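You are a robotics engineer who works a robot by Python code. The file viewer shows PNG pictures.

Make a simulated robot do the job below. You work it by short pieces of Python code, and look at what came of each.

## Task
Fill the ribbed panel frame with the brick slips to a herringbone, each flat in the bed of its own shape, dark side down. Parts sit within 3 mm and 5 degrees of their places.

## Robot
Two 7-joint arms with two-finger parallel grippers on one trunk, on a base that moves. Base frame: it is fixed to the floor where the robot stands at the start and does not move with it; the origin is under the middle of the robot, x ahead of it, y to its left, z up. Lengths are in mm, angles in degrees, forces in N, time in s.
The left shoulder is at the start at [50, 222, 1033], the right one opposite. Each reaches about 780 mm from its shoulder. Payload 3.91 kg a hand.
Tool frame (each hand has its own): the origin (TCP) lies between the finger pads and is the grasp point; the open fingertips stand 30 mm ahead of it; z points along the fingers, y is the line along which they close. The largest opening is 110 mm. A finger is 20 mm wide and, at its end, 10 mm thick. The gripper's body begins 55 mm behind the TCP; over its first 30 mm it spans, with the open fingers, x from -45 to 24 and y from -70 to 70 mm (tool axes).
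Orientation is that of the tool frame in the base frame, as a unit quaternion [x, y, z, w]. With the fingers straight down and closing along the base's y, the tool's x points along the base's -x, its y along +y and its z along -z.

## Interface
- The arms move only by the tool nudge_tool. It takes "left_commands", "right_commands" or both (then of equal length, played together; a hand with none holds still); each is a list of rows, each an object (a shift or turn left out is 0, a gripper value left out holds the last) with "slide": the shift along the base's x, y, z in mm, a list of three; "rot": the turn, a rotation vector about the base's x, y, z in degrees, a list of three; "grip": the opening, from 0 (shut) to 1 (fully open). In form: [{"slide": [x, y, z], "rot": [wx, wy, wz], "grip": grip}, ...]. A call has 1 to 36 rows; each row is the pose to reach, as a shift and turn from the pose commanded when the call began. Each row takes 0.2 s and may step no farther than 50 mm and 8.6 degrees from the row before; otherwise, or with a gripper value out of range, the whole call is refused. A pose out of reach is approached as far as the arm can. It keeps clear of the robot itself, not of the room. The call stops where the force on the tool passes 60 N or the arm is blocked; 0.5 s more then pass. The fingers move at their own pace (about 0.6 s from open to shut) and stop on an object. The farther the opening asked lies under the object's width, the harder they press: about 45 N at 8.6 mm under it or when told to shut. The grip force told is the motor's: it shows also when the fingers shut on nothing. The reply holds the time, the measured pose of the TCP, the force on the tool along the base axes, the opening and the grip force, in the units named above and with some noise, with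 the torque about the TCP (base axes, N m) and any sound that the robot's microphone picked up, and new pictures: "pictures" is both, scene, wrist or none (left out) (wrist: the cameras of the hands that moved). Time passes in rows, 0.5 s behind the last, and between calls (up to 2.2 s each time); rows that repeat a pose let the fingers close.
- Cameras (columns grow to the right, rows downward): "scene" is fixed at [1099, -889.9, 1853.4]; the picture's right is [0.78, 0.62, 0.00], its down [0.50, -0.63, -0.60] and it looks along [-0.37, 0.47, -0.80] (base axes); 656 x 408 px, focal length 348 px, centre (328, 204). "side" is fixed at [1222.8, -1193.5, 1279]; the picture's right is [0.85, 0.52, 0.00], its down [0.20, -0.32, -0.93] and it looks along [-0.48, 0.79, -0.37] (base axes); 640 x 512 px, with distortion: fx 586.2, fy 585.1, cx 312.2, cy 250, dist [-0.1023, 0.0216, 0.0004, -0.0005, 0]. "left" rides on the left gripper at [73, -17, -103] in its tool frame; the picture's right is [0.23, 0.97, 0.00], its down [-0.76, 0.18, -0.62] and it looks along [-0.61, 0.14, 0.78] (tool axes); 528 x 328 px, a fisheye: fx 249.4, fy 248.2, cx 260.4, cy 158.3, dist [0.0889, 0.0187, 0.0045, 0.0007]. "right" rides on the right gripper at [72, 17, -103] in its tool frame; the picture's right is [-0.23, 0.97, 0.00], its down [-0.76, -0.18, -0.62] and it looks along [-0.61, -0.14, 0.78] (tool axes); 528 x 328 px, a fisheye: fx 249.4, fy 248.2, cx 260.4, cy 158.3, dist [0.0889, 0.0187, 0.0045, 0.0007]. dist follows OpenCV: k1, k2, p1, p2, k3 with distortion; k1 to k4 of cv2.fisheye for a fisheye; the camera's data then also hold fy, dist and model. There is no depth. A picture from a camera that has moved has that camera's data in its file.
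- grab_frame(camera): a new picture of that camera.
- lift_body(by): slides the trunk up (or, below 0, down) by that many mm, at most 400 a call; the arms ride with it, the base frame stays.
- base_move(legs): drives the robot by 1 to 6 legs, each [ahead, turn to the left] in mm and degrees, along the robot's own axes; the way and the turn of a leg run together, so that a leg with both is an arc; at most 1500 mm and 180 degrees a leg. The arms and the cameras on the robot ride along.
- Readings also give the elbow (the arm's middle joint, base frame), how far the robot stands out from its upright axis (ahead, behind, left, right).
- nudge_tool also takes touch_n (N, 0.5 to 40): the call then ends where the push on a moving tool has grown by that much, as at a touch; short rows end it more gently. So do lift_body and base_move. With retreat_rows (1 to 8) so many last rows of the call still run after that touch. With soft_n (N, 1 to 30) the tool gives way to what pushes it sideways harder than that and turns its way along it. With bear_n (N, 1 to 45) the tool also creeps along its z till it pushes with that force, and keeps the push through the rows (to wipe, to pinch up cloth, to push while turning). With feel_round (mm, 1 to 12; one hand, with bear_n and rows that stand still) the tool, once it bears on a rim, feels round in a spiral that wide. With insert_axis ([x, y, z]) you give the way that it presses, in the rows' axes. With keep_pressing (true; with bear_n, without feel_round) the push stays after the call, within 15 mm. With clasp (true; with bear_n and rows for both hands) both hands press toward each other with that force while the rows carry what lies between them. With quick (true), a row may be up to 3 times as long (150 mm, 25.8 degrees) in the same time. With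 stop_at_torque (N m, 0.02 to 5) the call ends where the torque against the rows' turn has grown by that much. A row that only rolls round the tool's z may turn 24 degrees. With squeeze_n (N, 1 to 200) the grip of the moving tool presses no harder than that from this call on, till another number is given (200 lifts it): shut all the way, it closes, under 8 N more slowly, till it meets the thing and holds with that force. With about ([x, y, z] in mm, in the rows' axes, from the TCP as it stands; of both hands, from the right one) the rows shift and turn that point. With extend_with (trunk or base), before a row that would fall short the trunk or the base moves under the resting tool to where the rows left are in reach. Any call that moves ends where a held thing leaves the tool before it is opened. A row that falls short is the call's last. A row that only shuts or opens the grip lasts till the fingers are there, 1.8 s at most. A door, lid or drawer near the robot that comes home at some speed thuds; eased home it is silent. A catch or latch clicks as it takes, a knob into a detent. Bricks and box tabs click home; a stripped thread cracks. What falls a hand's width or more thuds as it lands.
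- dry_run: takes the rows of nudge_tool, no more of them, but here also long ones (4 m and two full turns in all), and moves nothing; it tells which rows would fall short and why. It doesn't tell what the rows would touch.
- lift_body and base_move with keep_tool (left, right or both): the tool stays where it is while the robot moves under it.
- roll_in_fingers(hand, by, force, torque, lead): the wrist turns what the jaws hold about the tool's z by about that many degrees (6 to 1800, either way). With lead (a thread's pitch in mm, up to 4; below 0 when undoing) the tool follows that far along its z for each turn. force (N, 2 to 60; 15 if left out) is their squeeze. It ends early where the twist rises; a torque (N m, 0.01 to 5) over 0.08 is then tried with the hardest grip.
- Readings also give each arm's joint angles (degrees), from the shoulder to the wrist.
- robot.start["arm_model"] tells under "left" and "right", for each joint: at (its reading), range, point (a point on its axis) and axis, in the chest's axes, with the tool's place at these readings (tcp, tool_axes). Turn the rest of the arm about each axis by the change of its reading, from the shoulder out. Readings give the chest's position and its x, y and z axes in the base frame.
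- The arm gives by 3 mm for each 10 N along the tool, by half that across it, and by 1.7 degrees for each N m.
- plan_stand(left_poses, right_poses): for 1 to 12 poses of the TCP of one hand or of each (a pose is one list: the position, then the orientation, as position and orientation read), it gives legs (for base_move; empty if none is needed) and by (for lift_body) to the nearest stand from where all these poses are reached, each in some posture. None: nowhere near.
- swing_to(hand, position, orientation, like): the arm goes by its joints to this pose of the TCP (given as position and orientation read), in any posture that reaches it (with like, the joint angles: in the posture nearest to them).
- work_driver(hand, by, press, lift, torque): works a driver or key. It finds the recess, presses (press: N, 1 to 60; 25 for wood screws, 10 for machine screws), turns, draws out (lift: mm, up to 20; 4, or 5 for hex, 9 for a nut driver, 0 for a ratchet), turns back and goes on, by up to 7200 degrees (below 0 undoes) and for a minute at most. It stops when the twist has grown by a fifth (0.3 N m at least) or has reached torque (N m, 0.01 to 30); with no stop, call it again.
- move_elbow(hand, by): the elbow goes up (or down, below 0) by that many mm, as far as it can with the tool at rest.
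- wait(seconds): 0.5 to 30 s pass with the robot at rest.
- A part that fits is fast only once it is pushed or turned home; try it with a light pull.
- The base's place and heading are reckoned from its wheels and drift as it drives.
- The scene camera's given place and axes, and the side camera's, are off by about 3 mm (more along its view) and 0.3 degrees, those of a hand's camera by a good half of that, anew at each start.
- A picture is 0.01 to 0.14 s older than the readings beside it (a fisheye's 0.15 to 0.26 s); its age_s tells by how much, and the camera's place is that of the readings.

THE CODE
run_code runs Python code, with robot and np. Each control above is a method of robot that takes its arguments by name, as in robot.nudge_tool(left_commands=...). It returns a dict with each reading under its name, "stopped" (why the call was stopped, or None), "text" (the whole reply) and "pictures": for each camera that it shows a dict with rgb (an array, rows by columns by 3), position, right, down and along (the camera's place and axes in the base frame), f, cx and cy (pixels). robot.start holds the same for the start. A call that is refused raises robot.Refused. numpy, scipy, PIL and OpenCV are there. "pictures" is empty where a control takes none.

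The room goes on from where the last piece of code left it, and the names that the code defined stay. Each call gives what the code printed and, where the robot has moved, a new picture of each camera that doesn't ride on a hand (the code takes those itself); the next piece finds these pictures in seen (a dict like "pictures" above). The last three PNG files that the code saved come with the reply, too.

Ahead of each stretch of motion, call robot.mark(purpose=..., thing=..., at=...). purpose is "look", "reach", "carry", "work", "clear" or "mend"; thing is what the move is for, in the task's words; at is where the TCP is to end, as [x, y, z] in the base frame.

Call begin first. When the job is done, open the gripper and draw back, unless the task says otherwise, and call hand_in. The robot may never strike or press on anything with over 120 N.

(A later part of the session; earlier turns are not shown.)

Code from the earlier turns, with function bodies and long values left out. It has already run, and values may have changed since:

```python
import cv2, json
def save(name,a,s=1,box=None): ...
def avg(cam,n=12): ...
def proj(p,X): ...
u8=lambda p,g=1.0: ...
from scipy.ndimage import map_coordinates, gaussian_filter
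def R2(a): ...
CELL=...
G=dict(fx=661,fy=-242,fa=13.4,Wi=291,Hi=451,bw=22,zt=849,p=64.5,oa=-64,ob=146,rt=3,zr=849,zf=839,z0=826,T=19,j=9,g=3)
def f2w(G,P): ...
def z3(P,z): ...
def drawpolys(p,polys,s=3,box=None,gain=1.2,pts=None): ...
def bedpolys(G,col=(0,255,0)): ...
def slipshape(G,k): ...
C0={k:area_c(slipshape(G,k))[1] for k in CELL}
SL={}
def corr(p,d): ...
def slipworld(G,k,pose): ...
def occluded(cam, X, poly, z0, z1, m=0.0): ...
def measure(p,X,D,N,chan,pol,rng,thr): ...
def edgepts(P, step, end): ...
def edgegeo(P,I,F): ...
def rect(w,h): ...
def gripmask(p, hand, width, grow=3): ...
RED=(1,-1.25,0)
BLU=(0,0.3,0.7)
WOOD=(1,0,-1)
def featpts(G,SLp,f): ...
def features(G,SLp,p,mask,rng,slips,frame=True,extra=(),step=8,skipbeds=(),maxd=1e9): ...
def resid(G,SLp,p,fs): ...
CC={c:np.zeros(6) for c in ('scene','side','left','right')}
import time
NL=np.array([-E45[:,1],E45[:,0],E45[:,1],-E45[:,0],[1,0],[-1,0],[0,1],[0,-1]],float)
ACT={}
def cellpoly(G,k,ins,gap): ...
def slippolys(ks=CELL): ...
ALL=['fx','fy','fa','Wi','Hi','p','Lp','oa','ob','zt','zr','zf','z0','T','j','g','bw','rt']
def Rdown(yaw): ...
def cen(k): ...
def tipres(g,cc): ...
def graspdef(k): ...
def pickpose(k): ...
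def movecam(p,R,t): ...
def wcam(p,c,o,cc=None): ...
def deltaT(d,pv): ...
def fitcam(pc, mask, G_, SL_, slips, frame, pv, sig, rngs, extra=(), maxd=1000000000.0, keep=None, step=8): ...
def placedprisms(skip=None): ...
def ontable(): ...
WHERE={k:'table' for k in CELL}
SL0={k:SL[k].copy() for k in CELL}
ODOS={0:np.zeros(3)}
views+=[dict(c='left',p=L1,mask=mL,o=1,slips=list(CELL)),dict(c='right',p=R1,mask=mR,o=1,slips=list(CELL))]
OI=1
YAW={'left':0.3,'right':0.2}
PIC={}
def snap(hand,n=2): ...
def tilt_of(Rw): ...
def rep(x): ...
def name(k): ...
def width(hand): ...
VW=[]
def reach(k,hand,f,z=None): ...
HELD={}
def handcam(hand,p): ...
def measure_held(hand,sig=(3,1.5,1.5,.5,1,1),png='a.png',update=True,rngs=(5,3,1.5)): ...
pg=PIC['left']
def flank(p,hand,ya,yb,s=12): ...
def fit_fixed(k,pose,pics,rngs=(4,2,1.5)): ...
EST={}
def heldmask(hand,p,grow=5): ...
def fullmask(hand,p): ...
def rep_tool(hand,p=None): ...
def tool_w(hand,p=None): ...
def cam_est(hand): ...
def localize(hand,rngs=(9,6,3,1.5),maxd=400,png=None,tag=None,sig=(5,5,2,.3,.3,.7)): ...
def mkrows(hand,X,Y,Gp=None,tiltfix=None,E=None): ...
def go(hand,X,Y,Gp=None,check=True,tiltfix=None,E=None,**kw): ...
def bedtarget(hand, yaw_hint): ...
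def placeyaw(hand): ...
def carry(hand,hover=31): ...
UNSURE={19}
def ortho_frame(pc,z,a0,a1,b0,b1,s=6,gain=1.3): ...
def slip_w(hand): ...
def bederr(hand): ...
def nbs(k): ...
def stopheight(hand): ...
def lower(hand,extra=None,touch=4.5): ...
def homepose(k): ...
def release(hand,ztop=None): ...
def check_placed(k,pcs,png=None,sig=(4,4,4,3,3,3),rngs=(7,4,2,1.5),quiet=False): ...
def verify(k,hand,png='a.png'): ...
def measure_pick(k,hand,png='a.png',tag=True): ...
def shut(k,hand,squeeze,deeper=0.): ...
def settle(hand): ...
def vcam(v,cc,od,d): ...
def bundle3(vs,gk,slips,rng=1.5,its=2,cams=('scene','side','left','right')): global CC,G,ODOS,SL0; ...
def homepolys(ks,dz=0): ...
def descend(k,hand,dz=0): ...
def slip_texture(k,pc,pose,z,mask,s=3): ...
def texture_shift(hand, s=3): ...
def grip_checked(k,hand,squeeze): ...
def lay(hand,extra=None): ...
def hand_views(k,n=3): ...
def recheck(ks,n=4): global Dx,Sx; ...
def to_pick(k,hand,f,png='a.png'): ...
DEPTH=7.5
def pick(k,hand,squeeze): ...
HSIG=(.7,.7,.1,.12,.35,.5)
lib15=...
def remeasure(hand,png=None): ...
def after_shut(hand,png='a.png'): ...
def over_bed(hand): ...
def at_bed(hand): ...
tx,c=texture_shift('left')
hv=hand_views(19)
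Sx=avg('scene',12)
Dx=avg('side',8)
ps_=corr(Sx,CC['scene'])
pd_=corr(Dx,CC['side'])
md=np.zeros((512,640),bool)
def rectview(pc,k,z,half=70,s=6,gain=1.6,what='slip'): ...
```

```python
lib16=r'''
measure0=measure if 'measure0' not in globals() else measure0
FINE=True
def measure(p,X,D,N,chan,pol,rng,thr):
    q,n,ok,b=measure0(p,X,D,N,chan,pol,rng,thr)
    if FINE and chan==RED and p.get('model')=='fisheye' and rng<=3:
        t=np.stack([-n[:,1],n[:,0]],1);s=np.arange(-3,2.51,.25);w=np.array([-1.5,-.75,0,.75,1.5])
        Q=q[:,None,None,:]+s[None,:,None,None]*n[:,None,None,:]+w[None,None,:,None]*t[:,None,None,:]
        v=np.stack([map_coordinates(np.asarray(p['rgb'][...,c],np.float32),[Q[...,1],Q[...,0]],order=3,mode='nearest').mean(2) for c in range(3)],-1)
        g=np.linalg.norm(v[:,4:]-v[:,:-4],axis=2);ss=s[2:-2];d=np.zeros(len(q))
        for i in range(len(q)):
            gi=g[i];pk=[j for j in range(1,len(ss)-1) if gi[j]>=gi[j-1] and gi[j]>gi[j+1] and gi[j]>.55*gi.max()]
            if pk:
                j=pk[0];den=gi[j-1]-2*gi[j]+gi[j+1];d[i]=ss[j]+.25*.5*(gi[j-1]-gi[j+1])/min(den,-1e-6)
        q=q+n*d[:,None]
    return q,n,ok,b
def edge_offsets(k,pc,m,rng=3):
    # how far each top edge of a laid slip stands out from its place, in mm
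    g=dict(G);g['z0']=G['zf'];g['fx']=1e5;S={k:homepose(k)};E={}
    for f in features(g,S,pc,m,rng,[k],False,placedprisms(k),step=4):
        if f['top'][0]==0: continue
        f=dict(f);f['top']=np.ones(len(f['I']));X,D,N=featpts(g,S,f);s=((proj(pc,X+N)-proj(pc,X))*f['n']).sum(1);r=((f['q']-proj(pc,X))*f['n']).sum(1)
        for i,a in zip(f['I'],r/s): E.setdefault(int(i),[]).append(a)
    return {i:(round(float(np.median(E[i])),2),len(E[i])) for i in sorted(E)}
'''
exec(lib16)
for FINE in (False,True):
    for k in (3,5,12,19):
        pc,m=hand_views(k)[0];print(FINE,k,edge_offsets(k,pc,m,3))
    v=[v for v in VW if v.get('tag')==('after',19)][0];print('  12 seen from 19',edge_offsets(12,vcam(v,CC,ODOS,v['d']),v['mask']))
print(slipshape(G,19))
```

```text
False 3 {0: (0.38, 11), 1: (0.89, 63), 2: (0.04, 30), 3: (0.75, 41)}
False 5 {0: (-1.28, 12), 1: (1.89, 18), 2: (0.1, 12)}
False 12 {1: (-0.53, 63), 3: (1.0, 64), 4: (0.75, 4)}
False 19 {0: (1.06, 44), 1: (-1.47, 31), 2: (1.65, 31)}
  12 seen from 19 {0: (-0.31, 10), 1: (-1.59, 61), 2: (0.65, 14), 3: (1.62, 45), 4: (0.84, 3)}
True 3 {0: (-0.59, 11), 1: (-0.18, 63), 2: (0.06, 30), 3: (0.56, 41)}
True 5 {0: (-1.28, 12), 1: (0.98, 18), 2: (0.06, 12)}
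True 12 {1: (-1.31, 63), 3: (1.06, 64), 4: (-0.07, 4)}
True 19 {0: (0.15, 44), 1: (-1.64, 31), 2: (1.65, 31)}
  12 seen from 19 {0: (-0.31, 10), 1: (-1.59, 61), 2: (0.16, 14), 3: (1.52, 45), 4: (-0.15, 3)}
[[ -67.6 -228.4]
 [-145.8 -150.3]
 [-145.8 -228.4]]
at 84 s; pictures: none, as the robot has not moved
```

```python
lib17=r'''
def featpts(G,SLp,f):
    kind=f['kind'];k=f.get('k');top=f['top'];sh=0
    if kind=='slip': P=slipworld(G,k,SLp[k]);z=G['z0']+G['T']*top
    elif kind=='laid': P=slipworld(G,k,SLp[-k]);z=G['zf']+G['T']*top
    elif kind=='rib':
        P=f2w(G,cellpoly(G,k,1.5,0));z=np.where(top==1,G['zr'],np.where(top>0,G['zs'],G['zf']));sh=1.5-np.where(top==1,G['wt'],np.where(top>0,G['rt']/2,G['wb']))
    elif kind=='bin': P=f2w(G,rect(G['Wi'],G['Hi']));z=np.where(top==1,G['zt'],np.where(top>0,G['zt']-G['bv']/2,G['zf']));sh=np.where(top==1,G['bv']/2,0)
    elif kind=='bout': P=f2w(G,rect(G['Wi']+2*G['bw'],G['Hi']+2*G['bw']));z=np.where(top>0,G['zt'],G['z0'])
    X,D,N=edgegeo(P,f['I'],f['F']);X=X+N*np.reshape(sh,(-1,1));return z3(X,z),z3(D,0.),z3(N,0.)
def features(G,SLp,p,mask,rng,slips,frame=True,extra=(),step=8,skipbeds=(),maxd=1e9):
    # slips: k for one on the table, -k for a laid one
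    cam=p['position'];out=[]
    prisms=[(k,slipworld(G,abs(k),SLp[k]),G['z0' if k>0 else 'zf'],G['z0' if k>0 else 'zf']+G['T']) for k in slips]+[(0,)+tuple(e) for e in extra]
    FR=f2w(G,rect(G['Wi']+2*G['bw'],G['Hi']+2*G['bw']));H,W=p['rgb'].shape[:2]
    def add(f,chan,pol,thr,wt,own=None,fr=False):
        if not len(f['I']): return
        X,D,N=featpts(G,SLp,f);ok=(np.linalg.norm(X-cam,axis=1)<maxd)&(((X-cam)@p['along'])>20)
        uv=proj(p,X);ok&=(uv[:,0]>4)&(uv[:,0]<W-5)&(uv[:,1]>4)&(uv[:,1]<H-5)
        if mask is not None: ok&=~mask[np.clip(uv[:,1],0,H-1).astype(int),np.clip(uv[:,0],0,W-1).astype(int)]
        if not ok.any(): return
        dist=np.linalg.norm(X-cam,axis=1).mean();m=2.0*dist/p['f'];isslip=f['kind'] in('slip','laid')
        for k,P,a,b in prisms:
            if k==own: continue
            if isslip and f['top'][0]>0 and abs(b-X[0,2])<7:
                if chan==RED: ok&=~occluded(cam,X+(X-cam)/np.abs(X[:,2:]-cam[2])*(25 if f['kind']=='slip' and k>0 else 9),P,a,b,m*(f['kind']=='slip' and k>0))
            else: ok&=~occluded(cam,X,P,a,b,m)
        if fr: ok&=~occluded(cam,X,FR,G['z0'],G['zt'],m)
        if f['kind']=='rib':
            for sg in (1,-1):
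                for B in (rect(G['bw'],G['Hi']+40)+[sg*(G['Wi']+G['bw'])/2,0],rect(G['Wi']+40,G['bw'])+[0,sg*(G['Hi']+G['bw'])/2]):
                    ok&=~occluded(cam,X,f2w(G,B),G['z0'],G['zt'],m)
        if not ok.any(): return
        q,n,o2,b=measure(p,X[ok],D[ok],N[ok],chan,pol,rng,thr)
        if not o2.any(): return
        g=dict(f);idx=np.where(ok)[0][o2]
        g['I']=f['I'][idx];g['F']=f['F'][idx];g['top']=f['top'][idx];g['q']=q[o2];g['n']=n[o2];g['w']=wt;out.append(g)
    def sub(kind,k,P,I,F,sel,top): return dict(kind=kind,k=k,I=I[sel],F=F[sel],top=np.full(sel.sum(),top,float))
    for kk in slips:
        k=abs(kk);kind='slip' if kk>0 else 'laid';zb=G['z0' if kk>0 else 'zf']
        P=slipworld(G,k,SLp[kk]);px=np.linalg.norm(z3(P.mean(0),zb)-cam)/p['f']
        if px*p['f']>maxd+100: continue
        I,F=edgepts(P,max(step*.6,2*px),max(3,2.2*px));X,D,N=edgegeo(P,I,F)
        h=((cam[:2]-X)*N).sum(1)/np.linalg.norm(cam-z3(X,zb),axis=1)*G['T']/px;wl=1. if kk>0 else LAIDW
        add(sub(kind,k,P,I,F,h<0.0,1),RED,-1,5,wl,kk,kk>0)
        add(sub(kind,k,P,I,F,(h>=0)&(h<=1.3),.85),RED,-1,5,0.6*wl,kk,kk>0)
        add(sub(kind,k,P,I,F,h>1.3,1),(1,0,0),-1,22,wl,kk,kk>0)
        if kk>0: add(sub(kind,k,P,I,F,h>3,0),(0,1,0),1,8,0.6,kk,True)
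    if frame:
        for k in CELL:
            Pl=cellpoly(G,k,1.5,0);P=f2w(G,Pl);px=np.linalg.norm(z3(P.mean(0),G['zr'])-cam)/p['f']
            I,F=edgepts(P,max(step,2*px),max(9,3*px))
            if not len(I): continue
            X,D,N=edgegeo(P,I,F);Dl=edgegeo(Pl,I,F)[1];diag=np.abs(np.abs(Dl[:,0])-.707)<.1
            lat=((cam[:2]-X)*N).sum(1);h=-lat/np.linalg.norm(cam-z3(X,G['zr']),axis=1)*10/px;tn=lat/(cam[2]-G['zr'])
            peak=G['wt']+(G['zr']-G['zs'])*tn>G['rt']/2
            add(sub('rib',k,P,I,F,diag&(h<0)&peak,1),BLU,1,12,1.0)
            add(sub('rib',k,P,I,F,diag&(h<0)&~peak,.5),BLU,1,12,0.8)
            add(sub('rib',k,P,I,F,diag&(h>3),0),BLU,1,25,0.5)
        P=f2w(G,rect(G['Wi'],G['Hi']));I,F=edgepts(P,step,10);X,D,N=edgegeo(P,I,F);px=np.linalg.norm(z3(X,G['zr'])-cam,axis=1)/p['f']
        h=-((cam[:2]-X)*N).sum(1)/np.linalg.norm(cam-z3(X,G['zr']),axis=1)*10/px
        add(sub('bin',0,P,I,F,h<0,.5),WOOD,1,12,1.0)
        add(sub('bin',0,P,I,F,h>2.5,1),(1,0,0),1,25,0.8)
        P=f2w(G,rect(G['Wi']+2*G['bw'],G['Hi']+2*G['bw']));I,F=edgepts(P,step,10);X,D,N=edgegeo(P,I,F);px=np.linalg.norm(z3(X,G['zr'])-cam,axis=1)/p['f']
        h=((cam[:2]-X)*N).sum(1)/np.linalg.norm(cam-z3(X,G['zr']),axis=1)*10/px
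        add(sub('bout',0,P,I,F,h>2.5,1),(1,0,0),-1,20,0.7)
        add(sub('bout',0,P,I,F,h>2.5,0),(1,0,0),1,15,0.5)
        add(sub('bout',0,P,I,F,h<0,1),(1,0,0),-1,12,0.7)
    return out
def bundle4(vs,gk,slips,rng=1.5,its=2,cams=('scene','side','left','right')):
    global G,SL0,CC,ODOS
    for v in vs:
        v['fs']=features(G,SL0,vcam(v,CC,ODOS,v.get('d')),v['mask'],rng,v['slips'],True,v.get('extra',()),step=9,maxd=420 if 'd' in v else 1e9)
        v['ks']={f['k']*(1 if f['kind']=='slip' else -1) for f in v['fs'] if f['kind'] in('slip','laid')}
    keys=[('g',k,0) for k in gk]+[('s',k,i) for k in slips for i in range(3)]+[('c',c,i) for c in cams for i in range(6)]+([('o',1,i) for i in range(3)] if cams else [])+[('v',n,i) for n,v in enumerate(vs) if 'd' in v for i in range(6)]
    P={'g':dict(G),'s':{k:SL0[k].copy() for k in SL0},'c':{c:CC[c].copy() for c in CC},'o':{o:ODOS[o].copy() for o in ODOS},'v':{n:v['d'].copy() for n,v in enumerate(vs) if 'd' in v}}
    def addp(key,e):
        a,b,i=key
        if a=='g': P[a][b]+=e
        else: P[a][b][i]+=e
    def rv(n):
        v=vs[n];return resid(P['g'],P['s'],vcam(v,P['c'],P['o'],P['v'].get(n)),v['fs'])/(.3 if v['c'] in('left','right') else .4)
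    def prior(): return np.concatenate([P['c'][c]/np.array([3,3,4,.3,.3,.3])*(1.7 if c in('left','right') else 1)*3 for c in CC]+[tipres(P['g'],P['c'])]+[d/np.array([5,5,2,.25,.25,.4])*3 for d in P['v'].values()]+[[(P['g']['p']-P['g']['j']-57)/.1*3]])
    for it in range(its):
        R=[rv(n) for n in range(len(vs))];off=np.r_[0,np.cumsum([len(r) for r in R])];r=np.concatenate(R);pr=prior();J=np.zeros((len(r)+len(pr),len(keys)))
        for j,key in enumerate(keys):
            a,b,i=key;addp(key,1e-3)
            for n,v in enumerate(vs):
                if a=='g' or (a=='s' and b in v['ks']) or (a=='c' and b==v['c']) or (a=='o' and b==v['o']) or (a=='v' and b==n): J[off[n]:off[n+1],j]=(rv(n)-R[n])/1e-3
            J[len(r):,j]=(prior()-pr)/1e-3;addp(key,-1e-3)
        dx=np.zeros(len(keys))
        for _ in range(6):
            rr=r+J[:len(r)]@dx;w=np.r_[1/np.sqrt(1+(rr/1.5)**2),np.ones(len(pr))];A=J*w[:,None];dx=-np.linalg.solve(A.T@A+.3*np.eye(len(keys)),A.T@(np.r_[r,pr]*w))
        for key,e in zip(keys,dx): addp(key,e)
    G,SL0,CC,ODOS=P['g'],P['s'],P['c'],P['o']
    for n,d in P['v'].items(): vs[n]['d']=d
    print([float(round(np.median(np.abs(rv(n)))*.3,2)) for n in range(len(vs))]);print({k:round(float(G[k]),2) for k in gk})
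def laid_off(k):
    c=(cen(k)-C0[k])@R2(SL0[-k][2]).T+SL0[-k][:2];return np.r_[(c-f2w(G,cen(k)))@R2(G['fa']),SL0[-k][2]-G['fa']]
def report_laid():
    for k in CELL:
        if WHERE[k]=='bed': o=laid_off(k);print('%d: (%.1f %.1f) %.1fmm %.1fdeg;'%(k,o[0],o[1],np.hypot(*o[:2]),o[2]),end=' ')
    print()
'''
exec(lib17);LAIDW=0.9
G.update(zs=844.5,zr=847.0,wt=0.6,wb=1.7,rt=3.2,bv=1.5);ORDER=[3,5,12,19]
for k in ORDER: SL0[-k]=homepose(k)
# which slips were laid in each stored view
def laid_in(v): return [k for k in ORDER if any(abs(e[1]-e[2]+G['T'])<1 and e[1]>830 and np.linalg.norm(e[0].mean(0)-slipworld(G,k,homepose(k)).mean(0))<8 for e in v.get('extra0',v.get('extra',())))]
for v in VW:
    if 'd' in v and 'extra0' not in v:
        v['extra0']=v['extra'];v['slips']=[k for k in v['slips'] if k>0]+[-k for k in laid_in(v)];v['extra']=[e for e in v['extra0'] if e[1]<830]
vs=views+[v for v in VW if 'd' in v];print([v.get('tag') for v in vs]);t0=time.time()
GK=ALL+['hy','zs','wt','wb','bv']
bundle4(vs,GK,list(CELL)+[-k for k in ORDER],rng=3);bundle4(vs,GK,list(CELL)+[-k for k in ORDER]);print(time.time()-t0)
for c in CC: print(c,np.array2string(CC[c],precision=2))
report_laid();print({k:round(graspdef(k)[2],2) for k in (3,5,10,1,19)})
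```

```text
[None, None, None, None, None, None, ('bed', 3), ('down', 3), ('after', 3), ('pick', 5), ('bed', 5), ('down', 5), ('after', 5), ('pick', 19), ('pick', 12), ('bed', 12), ('down', 12), ('after', 12), ('bed', 19), ('down', 19), ('after', 19), ('pick', 18)]
[0.11, 0.08, 0.12, 0.13, 0.12, 0.14, 0.09, 0.12, 0.15, 0.13, 0.11, 0.13, 0.12, 0.1, 0.13, 0.09, 0.11, 0.12, 0.13, 0.14, 0.12, 0.11]
{'fx': 660.31, 'fy': -242.34, 'fa': 13.21, 'Wi': 294.62, 'Hi': 460.13, 'p': 65.1, 'Lp': 202.38, 'oa': -67.55, 'ob': 155.35, 'zt': 847.46, 'zr': 846.03, 'zf': 837.03, 'z0': 820.53, 'T': 19.07, 'j': 8.32, 'g': 1.44, 'bw': 21.75, 'rt': 4.33, 'hy': 56.74, 'zs': 843.38, 'wt': 0.96, 'wb': 3.17, 'bv': 0.91}
[0.11, 0.08, 0.12, 0.13, 0.12, 0.13, 0.09, 0.12, 0.14, 0.11, 0.11, 0.14, 0.12, 0.1, 0.14, 0.09, 0.11, 0.13, 0.13, 0.14, 0.11, 0.12]
{'fx': 660.48, 'fy': -242.35, 'fa': 13.21, 'Wi': 294.6, 'Hi': 460.13, 'p': 65.1, 'Lp': 202.42, 'oa': -67.58, 'ob': 155.38, 'zt': 847.25, 'zr': 845.8, 'zf': 836.81, 'z0': 820.33, 'T': 19.09, 'j': 8.32, 'g': 1.43, 'bw': 21.82, 'rt': 4.77, 'hy': 56.69, 'zs': 842.29, 'wt': 0.97, 'wb': 3.23, 'bv': 1.02}
77.61092567443848
scene [-1.42  1.45 -8.04  0.   -0.02 -0.15]
side [-2.49  1.96 -9.37  0.13 -0.18 -0.09]
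left [-0.1  -0.55  2.25 -0.04 -0.17 -0.18]
right [ 1.89 -0.43  0.94  0.08 -0.17  0.11]
3: (-0.1 -0.1) 0.1mm -0.3deg; 5: (1.0 0.7) 1.3mm 0.2deg; 12: (-0.2 1.5) 1.5mm 0.0deg; 19: (1.8 -1.0) 2.1mm -0.2deg; 
{3: np.float64(56.78), 5: np.float64(23.43), 10: np.float64(31.41), 1: np.float64(37.9), 19: np.float64(55.23)}
at 84 s; pictures: none, as the robot has not moved
```

```python
for k in CELL:
    if WHERE[k]=='table': SL[k]=SL0[k].copy()
    else: SL[k]=SL0[-k].copy()
GR={k:graspdef(k) for k in CELL}
m=gripmask(pg,'left',6,3);pc=wcam(pg,'left',ODOS[1]);x,_=rep_tool('left',pg);pv=np.r_[x[:2],845]
S_=dict(SL0);d,sd,fs,med=fitcam(pc,m,G,S_,[10,18,9,11],False,pv,(5,5,3,.3,.3,.7),(9,6,3,1.5),maxd=400,step=5)
R,t=deltaT(d,pv);print(d,sd,med,'tip over slip top',(R@x+t)[2]-30-G['z0']-G['T'])
for v in vs[6:]: print(v['tag'],np.array2string(v['d'],precision=2))
v=[v for v in VW if v.get('tag')==('down',12)][0];save('a.png',u8(v['p'],1.2),9,(30,50,190,175));save('b.png',u8(v['p'],1.2),9,(370,0,528,150))
```

```text
[-2.6  0.8 -3.   0.2 -0.2 -0.1] [0.1 0.1 0.1 0.1 0.1 0.1] 0.11238982998384558 tip over slip top -0.23818809098418825
('bed', 3) [-0.61  0.73 -1.43  0.02  0.08 -0.1 ]
('down', 3) [-1.49  0.47 -0.15  0.03  0.12 -0.04]
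('after', 3) [-1.57 -0.48 -0.05  0.03 -0.09  0.02]
('pick', 5) [-3.69 -0.13 -1.23  0.08  0.02 -0.56]
('bed', 5) [-0.22 -1.02 -0.17  0.08 -0.09 -0.03]
('down', 5) [-0.08 -0.97 -0.07  0.04 -0.03 -0.12]
('after', 5) [-0.53  0.25 -0.8   0.11  0.04 -0.09]
('pick', 19) [-2.38  0.29 -0.04  0.03  0.01 -0.1 ]
('pick', 12) [-1.57 -2.4  -1.43  0.4  -0.06 -0.11]
('bed', 12) [-1.92 -2.56  0.08 -0.04 -0.07 -0.08]
('down', 12) [-1.79 -2.31  0.8   0.03 -0.14 -0.06]
('after', 12) [-1.07 -2.48 -0.87  0.01 -0.03 -0.04]
('bed', 19) [-2.31 -1.21  0.22  0.03  0.03 -0.03]
('down', 19) [-3.16 -1.9   0.74 -0.01 -0.01 -0.07]
('after', 19) [-1.18 -0.13 -1.27 -0.02 -0.01 -0.02]
('pick', 18) [-2.55  1.11  0.22 -0.06 -0.05  0.03]
at 84 s; pictures: a.png, b.png
```

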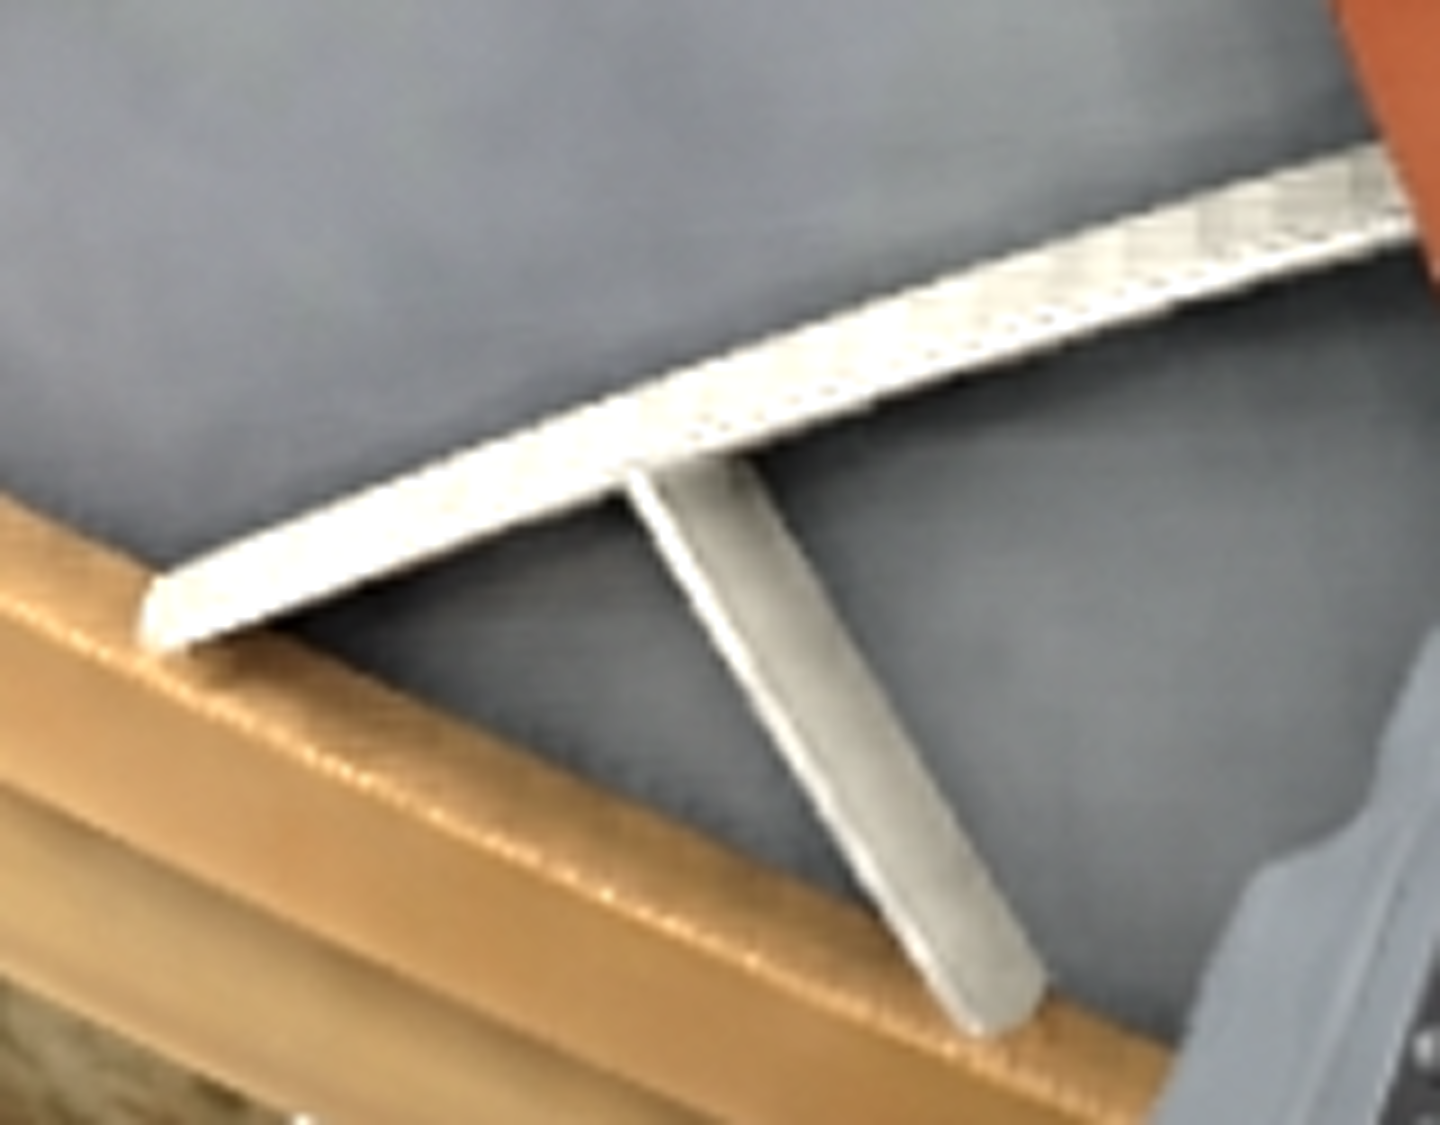

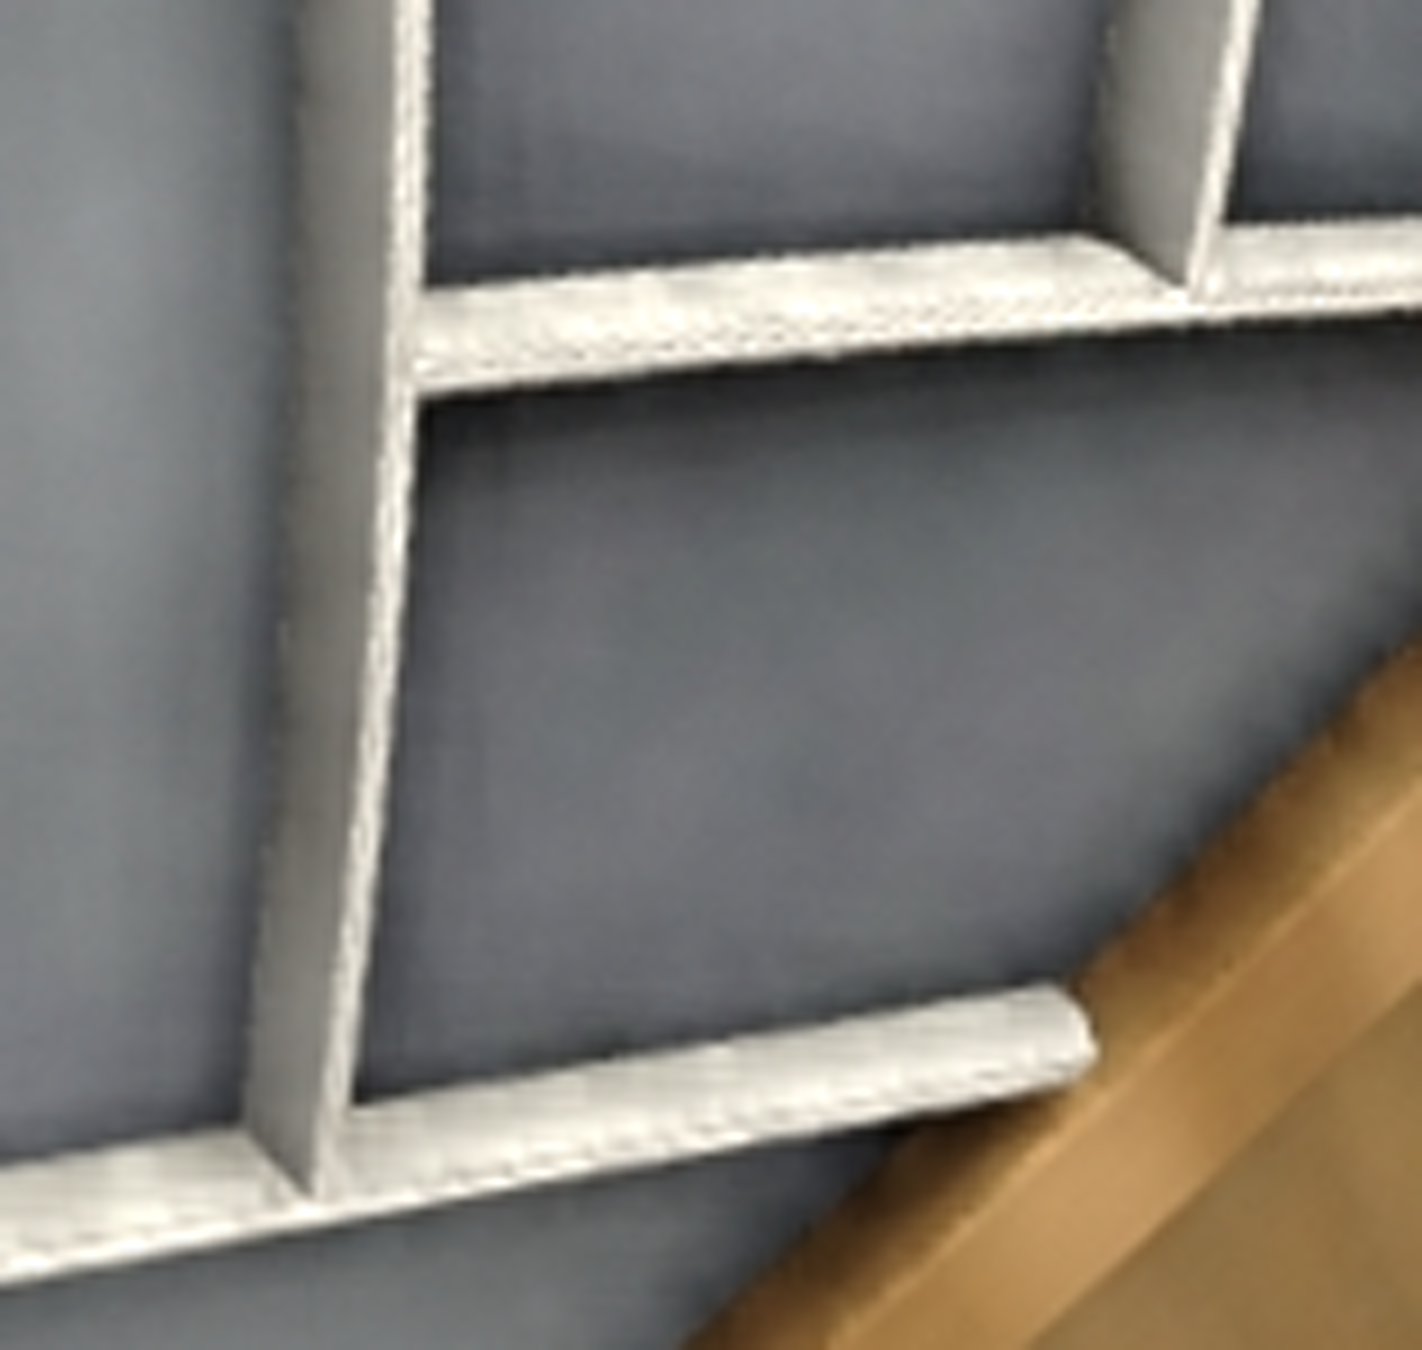

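```python
lib18=r'''
def laid(): return [k for k in CELL if WHERE[k]=='bed']
def localize(hand,rngs=(9,6,3,1.5),maxd=400,png=None,tag=None,sig=(5,5,2,.3,.3,.7),skip=None):
    p=PIC[hand];m=fullmask(hand,p);pc=wcam(p,hand,ODOS[OI]);x,_=rep_tool(hand);pv=np.r_[x[:2],845.]
    sl=[k for k in ontable() if k not in UNSURE]+[-k for k in laid() if k!=skip]
    ex=[(slipworld(G,k,SL[k]),G['z0'],G['z0']+G['T']) for k in ontable() if k in UNSURE]+([(slipworld(G,skip,SL[skip]),G['zf'],G['zf']+G['T'])] if skip else [])
    d0=LASTD.get(hand,np.zeros(6))*[.7,.7,0,0,0,0];pc0=movecam(pc,*deltaT(d0,pv))
    d,sd,fs,med=fitcam(pc0,m,G,SL,sl,True,pv,sig,rngs,ex,maxd=maxd,step=6)
    R1,t1=deltaT(d,pv);R0,t0=deltaT(d0,pv);T=(R1@R0,R1@t0+t1);d=np.r_[T[0]@pv+T[1]-pv,d[3:]];LASTD[hand]=d
    EST[hand]=dict(p=p,T=T,d=d,sd=sd,med=med,n=sum(len(f['q']) for f in fs));x,Rw,y=tool_w(hand);YAW[hand]=y
    print('  seen at',x,round(y,2),'tilt',np.array2string(tilt_of(Rw),precision=2),'| vs reported',np.array2string(d,precision=2),'sd',np.array2string(sd[[0,1,2,5]],precision=2),'n',EST[hand]['n'],'med',round(med,2))
    if tag: VW.append(dict(c=hand,p=p,mask=m,o=OI,slips=sl+([-skip] if skip else []),extra=[e for e in ex if e[1]<830],extra0=None,tag=tag,d=d,pv=pv))
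    if png: save(png,drawpolys(cam_est(hand),[(z3(slipworld(G,k,SL[k]),G['zf']+G['T']),(0,255,255)) for k in laid()]+[b for b,k in zip(bedpolys(G),CELL) if WHERE[k]!='bed']+slippolys(ontable()),2.5,(0,0,528,230),1.1,np.vstack([f['q'] for f in fs]) if fs else None))
    if med>.35 or EST[hand]['n']<40: raise RuntimeError('poor fix on the hand')
    return x,Rw,y
LASTD={}
def aimbias(k):
    a=ACT[k,'s'][0];b=-sum((NL[i] for i in a if i>=4),np.zeros(2))*.45;return b@R2(G['fa']).T
def lower(hand,extra=None,touch=4.5):
    k=HELD[hand]['k'];e,ey,tl=bederr(hand);x0,_,y0=tool_w(hand);hs=stopheight(hand);e=e-np.r_[aimbias(k),0]
    if extra is None: extra=0.2
    dz=e[2]-hs-extra;print('  stop height',round(hs,1),'neighbours',nbs(k))
    n=max(2,int(np.ceil((dz-4)/5)));s=np.r_[np.linspace(0,dz-4,n+1)[1:],dz-1.8,dz-.5,dz] if dz>6 else np.array([.4,.75,.93,1])*dz
    h=np.clip(np.arange(1,len(s)+1)/2.,0,1);X=np.c_[x0[:2]-h[:,None]*e[:2],x0[2]-s];Y=y0-h*ey
    E=.6*np.array([tl[1],-tl[0],0]) if np.hypot(*tl)>.9 else None
    return go(hand,X,Y,None,tiltfix=h,E=E,touch_n=touch)
def setlaid(k,d):
    pv=f2w(G,cen(k));h=homepose(k);SL[k]=np.r_[(h[:2]-pv)@R2(d[5]).T+pv+d[:2],h[2]+d[5]];SL[-k]=SL[k].copy();SL0[-k]=SL[k].copy()
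def verify(k,hand,png='c.png'):
    localize(hand,tag=('after',k),skip=k);pcs=[(cam_est(hand),fullmask(hand,PIC[hand]))]
    check_placed(k,pcs);d=check_placed(k,pcs,png,sig=(3,3,.01,.01,.01,3),rngs=(4,3,1.5));setlaid(k,d)
    if k not in ORDER: ORDER.append(k)
'''
exec(lib18)
for k in ORDER: SL[-k]=SL0[-k].copy()
snap('left');measure_pick(18,'left',None,False);pick(18,'left',15);carry('left');over_bed('left')
```

```text
seen at [653.7 227.8 921.6] 287.5 tilt [-0.08  0.27] | vs reported [-2.55  1.1   0.23 -0.09 -0.07  0.03] sd [0.09 0.1  0.18 0.04] n 207 med 0.12
  slip 18 vs model [ 0.01 -0.05 -0.  ] sd [0.08 0.13 0.12] edges [28 22 43 22] med 0.17 | in hand frame [ 0.42 -1.38  0.33] depth -52.2
  left 6 rows t=85.6 aim [652.5 227.  861.9 287.8] reported [655.4 226.5 862.6] 287.8 [-0.35  0.29] F [0.4, -0.2, -0.1] w 80.3 0.1 q [ 95  68 -94  47 -89  91  88] elb z 1046.3 
  seen at [652.5 227.8 864.2] 287.93 tilt [-0.24  0.28] | vs reported [-2.86  1.33  1.53 -0.01 -0.11  0.12] sd [0.09 0.14 0.17 0.07] n 156 med 0.2
  slip 18 vs model [-0.02 -0.06 -0.06] sd [0.07 0.11 0.1 ] edges [28 24 46 22] med 0.24 | in hand frame [ 0.86 -0.27 -0.16] depth 5.25
Traceback (most recent call last):
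  File "code61", line 37, in <module>
    snap('left');measure_pick(18,'left',None,False);pick(18,'left',15);carry('left');over_bed('left')
                                                    ~~~~^^^^^^^^^^^^^^
  File "code55", line 5, in pick
    descend(k,hand);grip_checked(k,hand,squeeze)
                    ~~~~~~~~~~~~^^^^^^^^^^^^^^^^
RuntimeError: not in place for the grip: 5.251268298569244 [ 0.9 -0.3]
at 86 s; pictures: scene, side
```

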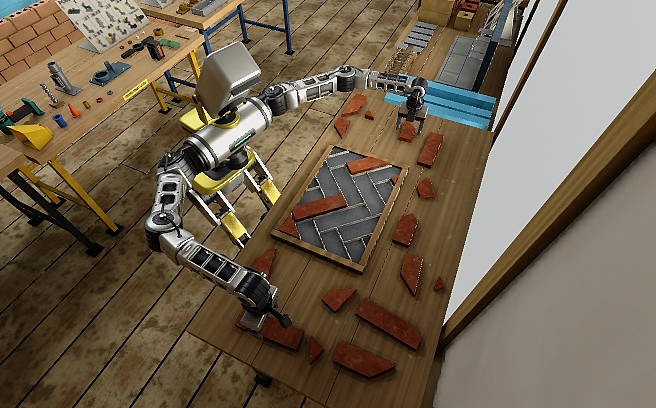

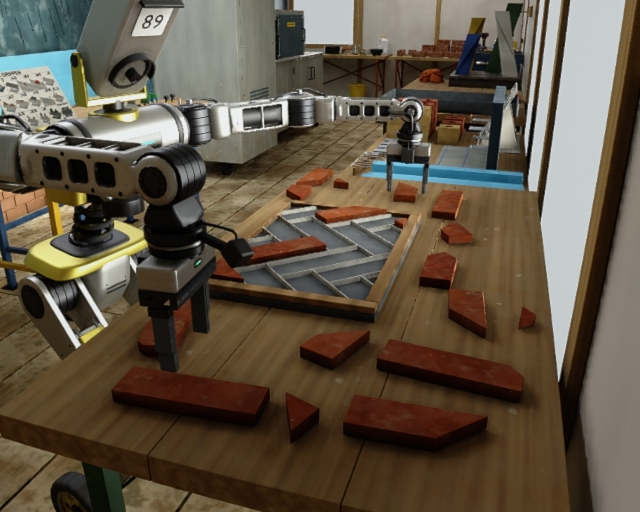

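```python
def grip_checked(k,hand,squeeze,fresh=True):
    if fresh: measure_pick(k,hand,None,False)
    x,Rw,y=tool_w(hand);xy,a=pickpose(k);dep=G['z0']+G['T']+30-x[2]+1.35;rel=(xy-x[:2])@R2(y)
    if not(4<dep<12 and np.abs(rel).max()<4.5): raise RuntimeError('not in place for the grip: %s %s'%(dep,rel))
    r=shut(k,hand,squeeze,round(7.6-dep,1) if dep<6.9 else 0.)
    if abs(width(hand)-GR[k][2])>2: raise RuntimeError('grip width is wrong')
    after_shut(hand);texture_shift(hand)
DEPTH=7.8
grip_checked(18,'left',15,False);carry('left');over_bed('left')
```

```text
shut t=87.6 w 56.6 of 56.8 13.5 F [0.8, -0.5, 0.2] [0.01, 0.02, 0.0] predicted in hand [  1.     0.   -23.74   0.    -0.34   0.  ] 
  seen at [651.5 228.1 861.7] 287.65 tilt [-0.18  0.28] | vs reported [-1.86  0.45 -0.22 -0.07 -0.08 -0.16] sd [0.58 0.54 0.53 0.27] n 76 med 0.1
  by the table [  1.54  -0.5  -22.28   0.    -0.33   0.  ] depth 7.7
  in hand [  0.7   -0.2  -22.28   0.     0.    -0.27] sd [0.2  0.08 0.15 0.1  0.15 0.11] edges [15 24 21] med 0.34
  texture: in-hand x 1.23 y 0.13 corr 0.9
  left 26 rows t=93.1 aim [ 655.8 -443.   909.2  148.5] reported [ 657.5 -443.3  908.9] 148.6 [0.49 0.19] F [0.0, 0.5, -2.3] w 56.6 13.0 q [ 99   1 -90  74 -82  93  42] elb z 1078.8 
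  in hand [  1.41  -0.37 -22.28  -0.    -0.01  -0.28] sd [0.2  0.18 0.1  0.12 0.35 0.23] edges [ 0 16 18] med 0.11
  texture: in-hand x 1.23 y -0.04 corr 0.86
  seen at [ 655.6 -444.6  908. ] 148.67 tilt [0.62 0.13] | vs reported [-1.85 -1.21 -1.13 -0.03 -0.11  0.05] sd [0.13 0.13 0.13 0.04] n 206 med 0.09
  F [-1.1, 0.3, -3.0] w 56.6 off bed [-0.21 -1.01 29.82] 0.19 slip tilt [-0.6  -0.14]
at 94 s; pictures: scene, side, b.png, a.png
```

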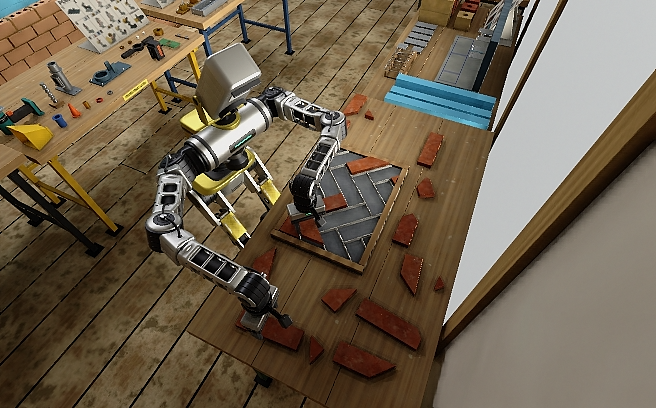

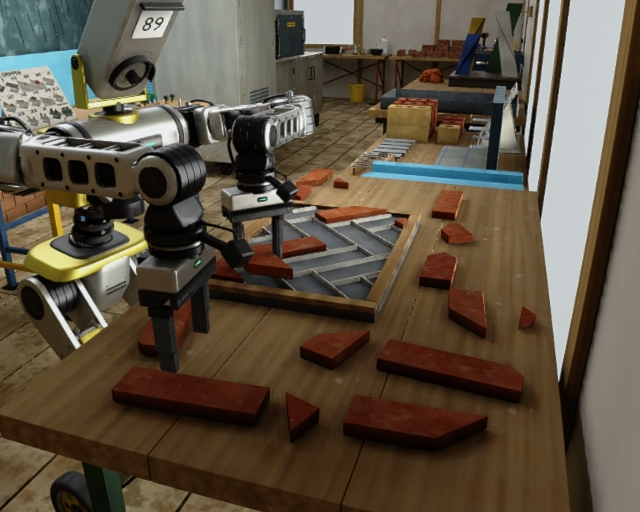

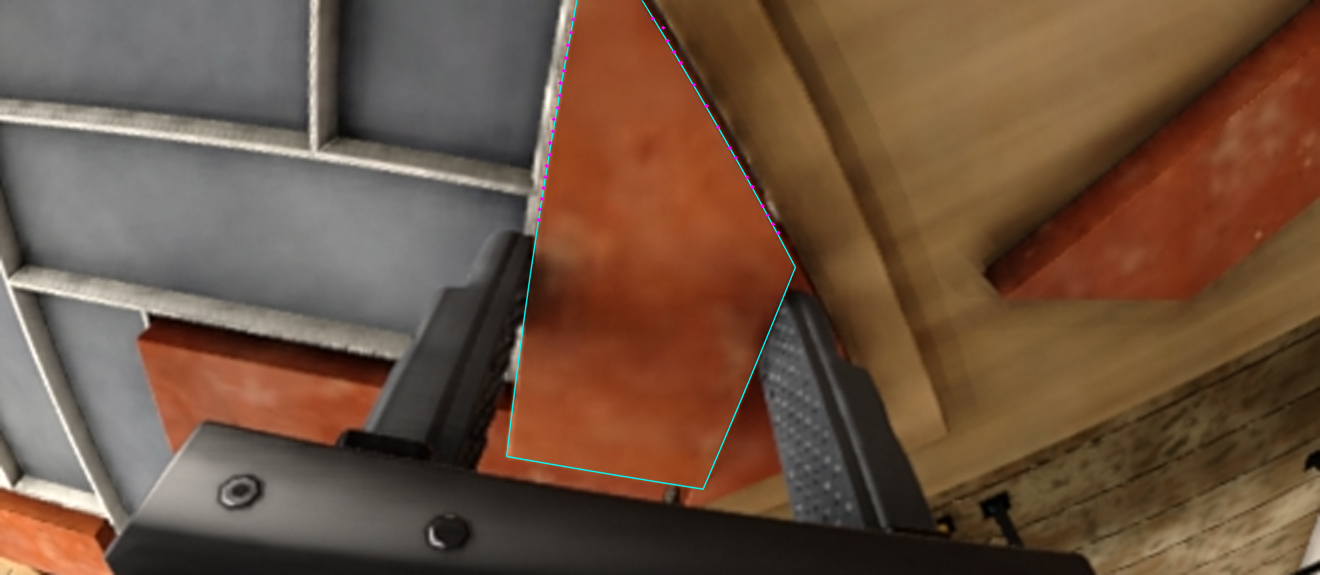

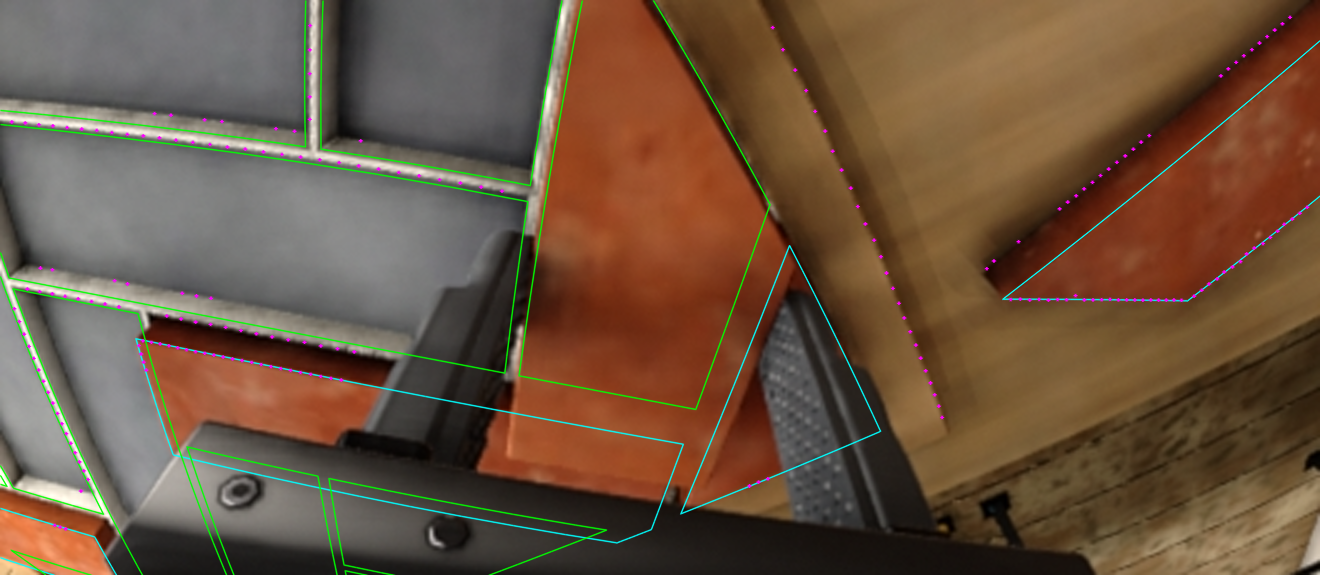

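```python
lay('left');reach(10,'left',180);recheck([18,19])
```

```text
stop height 7.7 neighbours [19]
  left 7 rows t=95.4 aim [ 655.7 -443.2  886.1  148.5] reported [ 658.4 -441.4  886.8] 148.7 [0.45 0.17] F [0.6, -0.6, -1.9] w 56.6 13.9 q [ 97   1 -91  75 -83  91  42] elb z 1070.9 
  in hand [  1.45  -0.16 -22.26   0.01  -0.08  -0.14] sd [0.25 0.13 0.1  0.12 0.34 0.21] edges [ 9 19  5] med 0.11
  seen at [ 654.9 -443.7  887.5] 148.65 tilt [0.66 0.19] | vs reported [-3.31 -2.33  0.68  0.03 -0.21 -0.09] sd [0.11 0.1  0.12 0.04] n 198 med 0.09
  off bed [-1.05 -0.18  9.32] 0.3 slip tilt [-0.59 -0.23] stop height 7.7
  left 6 rows t=97.1 aim [ 654.9 -443.7  921.   148.7] reported [ 657.3 -441.3  920.3] 148.7 [0.46 0.22] F [-0.6, -0.9, -0.4] w 68.6 0.0 q [100   1 -89  73 -81  94  41] elb z 1086.8 
  seen at [ 655.4 -444.   919. ] 148.64 tilt [0.52 0.21] | vs reported [-1.83 -2.64 -1.28 -0.01 -0.06 -0.08] sd [0.11 0.07 0.13 0.04] n 291 med 0.12
  slip 18 off its place (x y z, tilt tilt yaw) [ 2.12 -0.17  4.63 -1.5  -1.17  0.54] sd [0.16 0.08 0.45 0.51 0.7  0.15] edges [28 22 44 22] med 0.26
  slip 18 off its place (x y z, tilt tilt yaw) [-0.42 -0.07  0.    0.    0.    0.35] sd [0.1  0.06 0.01 0.01 0.01 0.1 ] edges [28 22 39 22] med 0.13
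  left 28 rows t=102.8 aim [451.6 212.5 921.  325.9] reported [455.8 214.5 921.1] 325.5 [-0.46 -0.31] F [0.4, -0.5, 0.2] w 56.5 0.1 q [ 98 107 -81  94 -91 107 132] elb z 1027.8 
  slip 18 off its place (x y z, tilt tilt yaw) [-0.38 -0.1  -0.28  0.    0.57  0.42] sd [0.13 0.07 0.15 0.38 0.25 0.1 ] edges [52 53 89 28] med 0.18
  slip 19 off its place (x y z, tilt tilt yaw) [ 1.97 -0.54 -0.27  0.06  0.91 -0.12] sd [0.17 0.08 0.22 0.61 0.59 0.15] edges [66 49 56] med 0.11
at 103 s; pictures: scene, side, a.png, c.png
```

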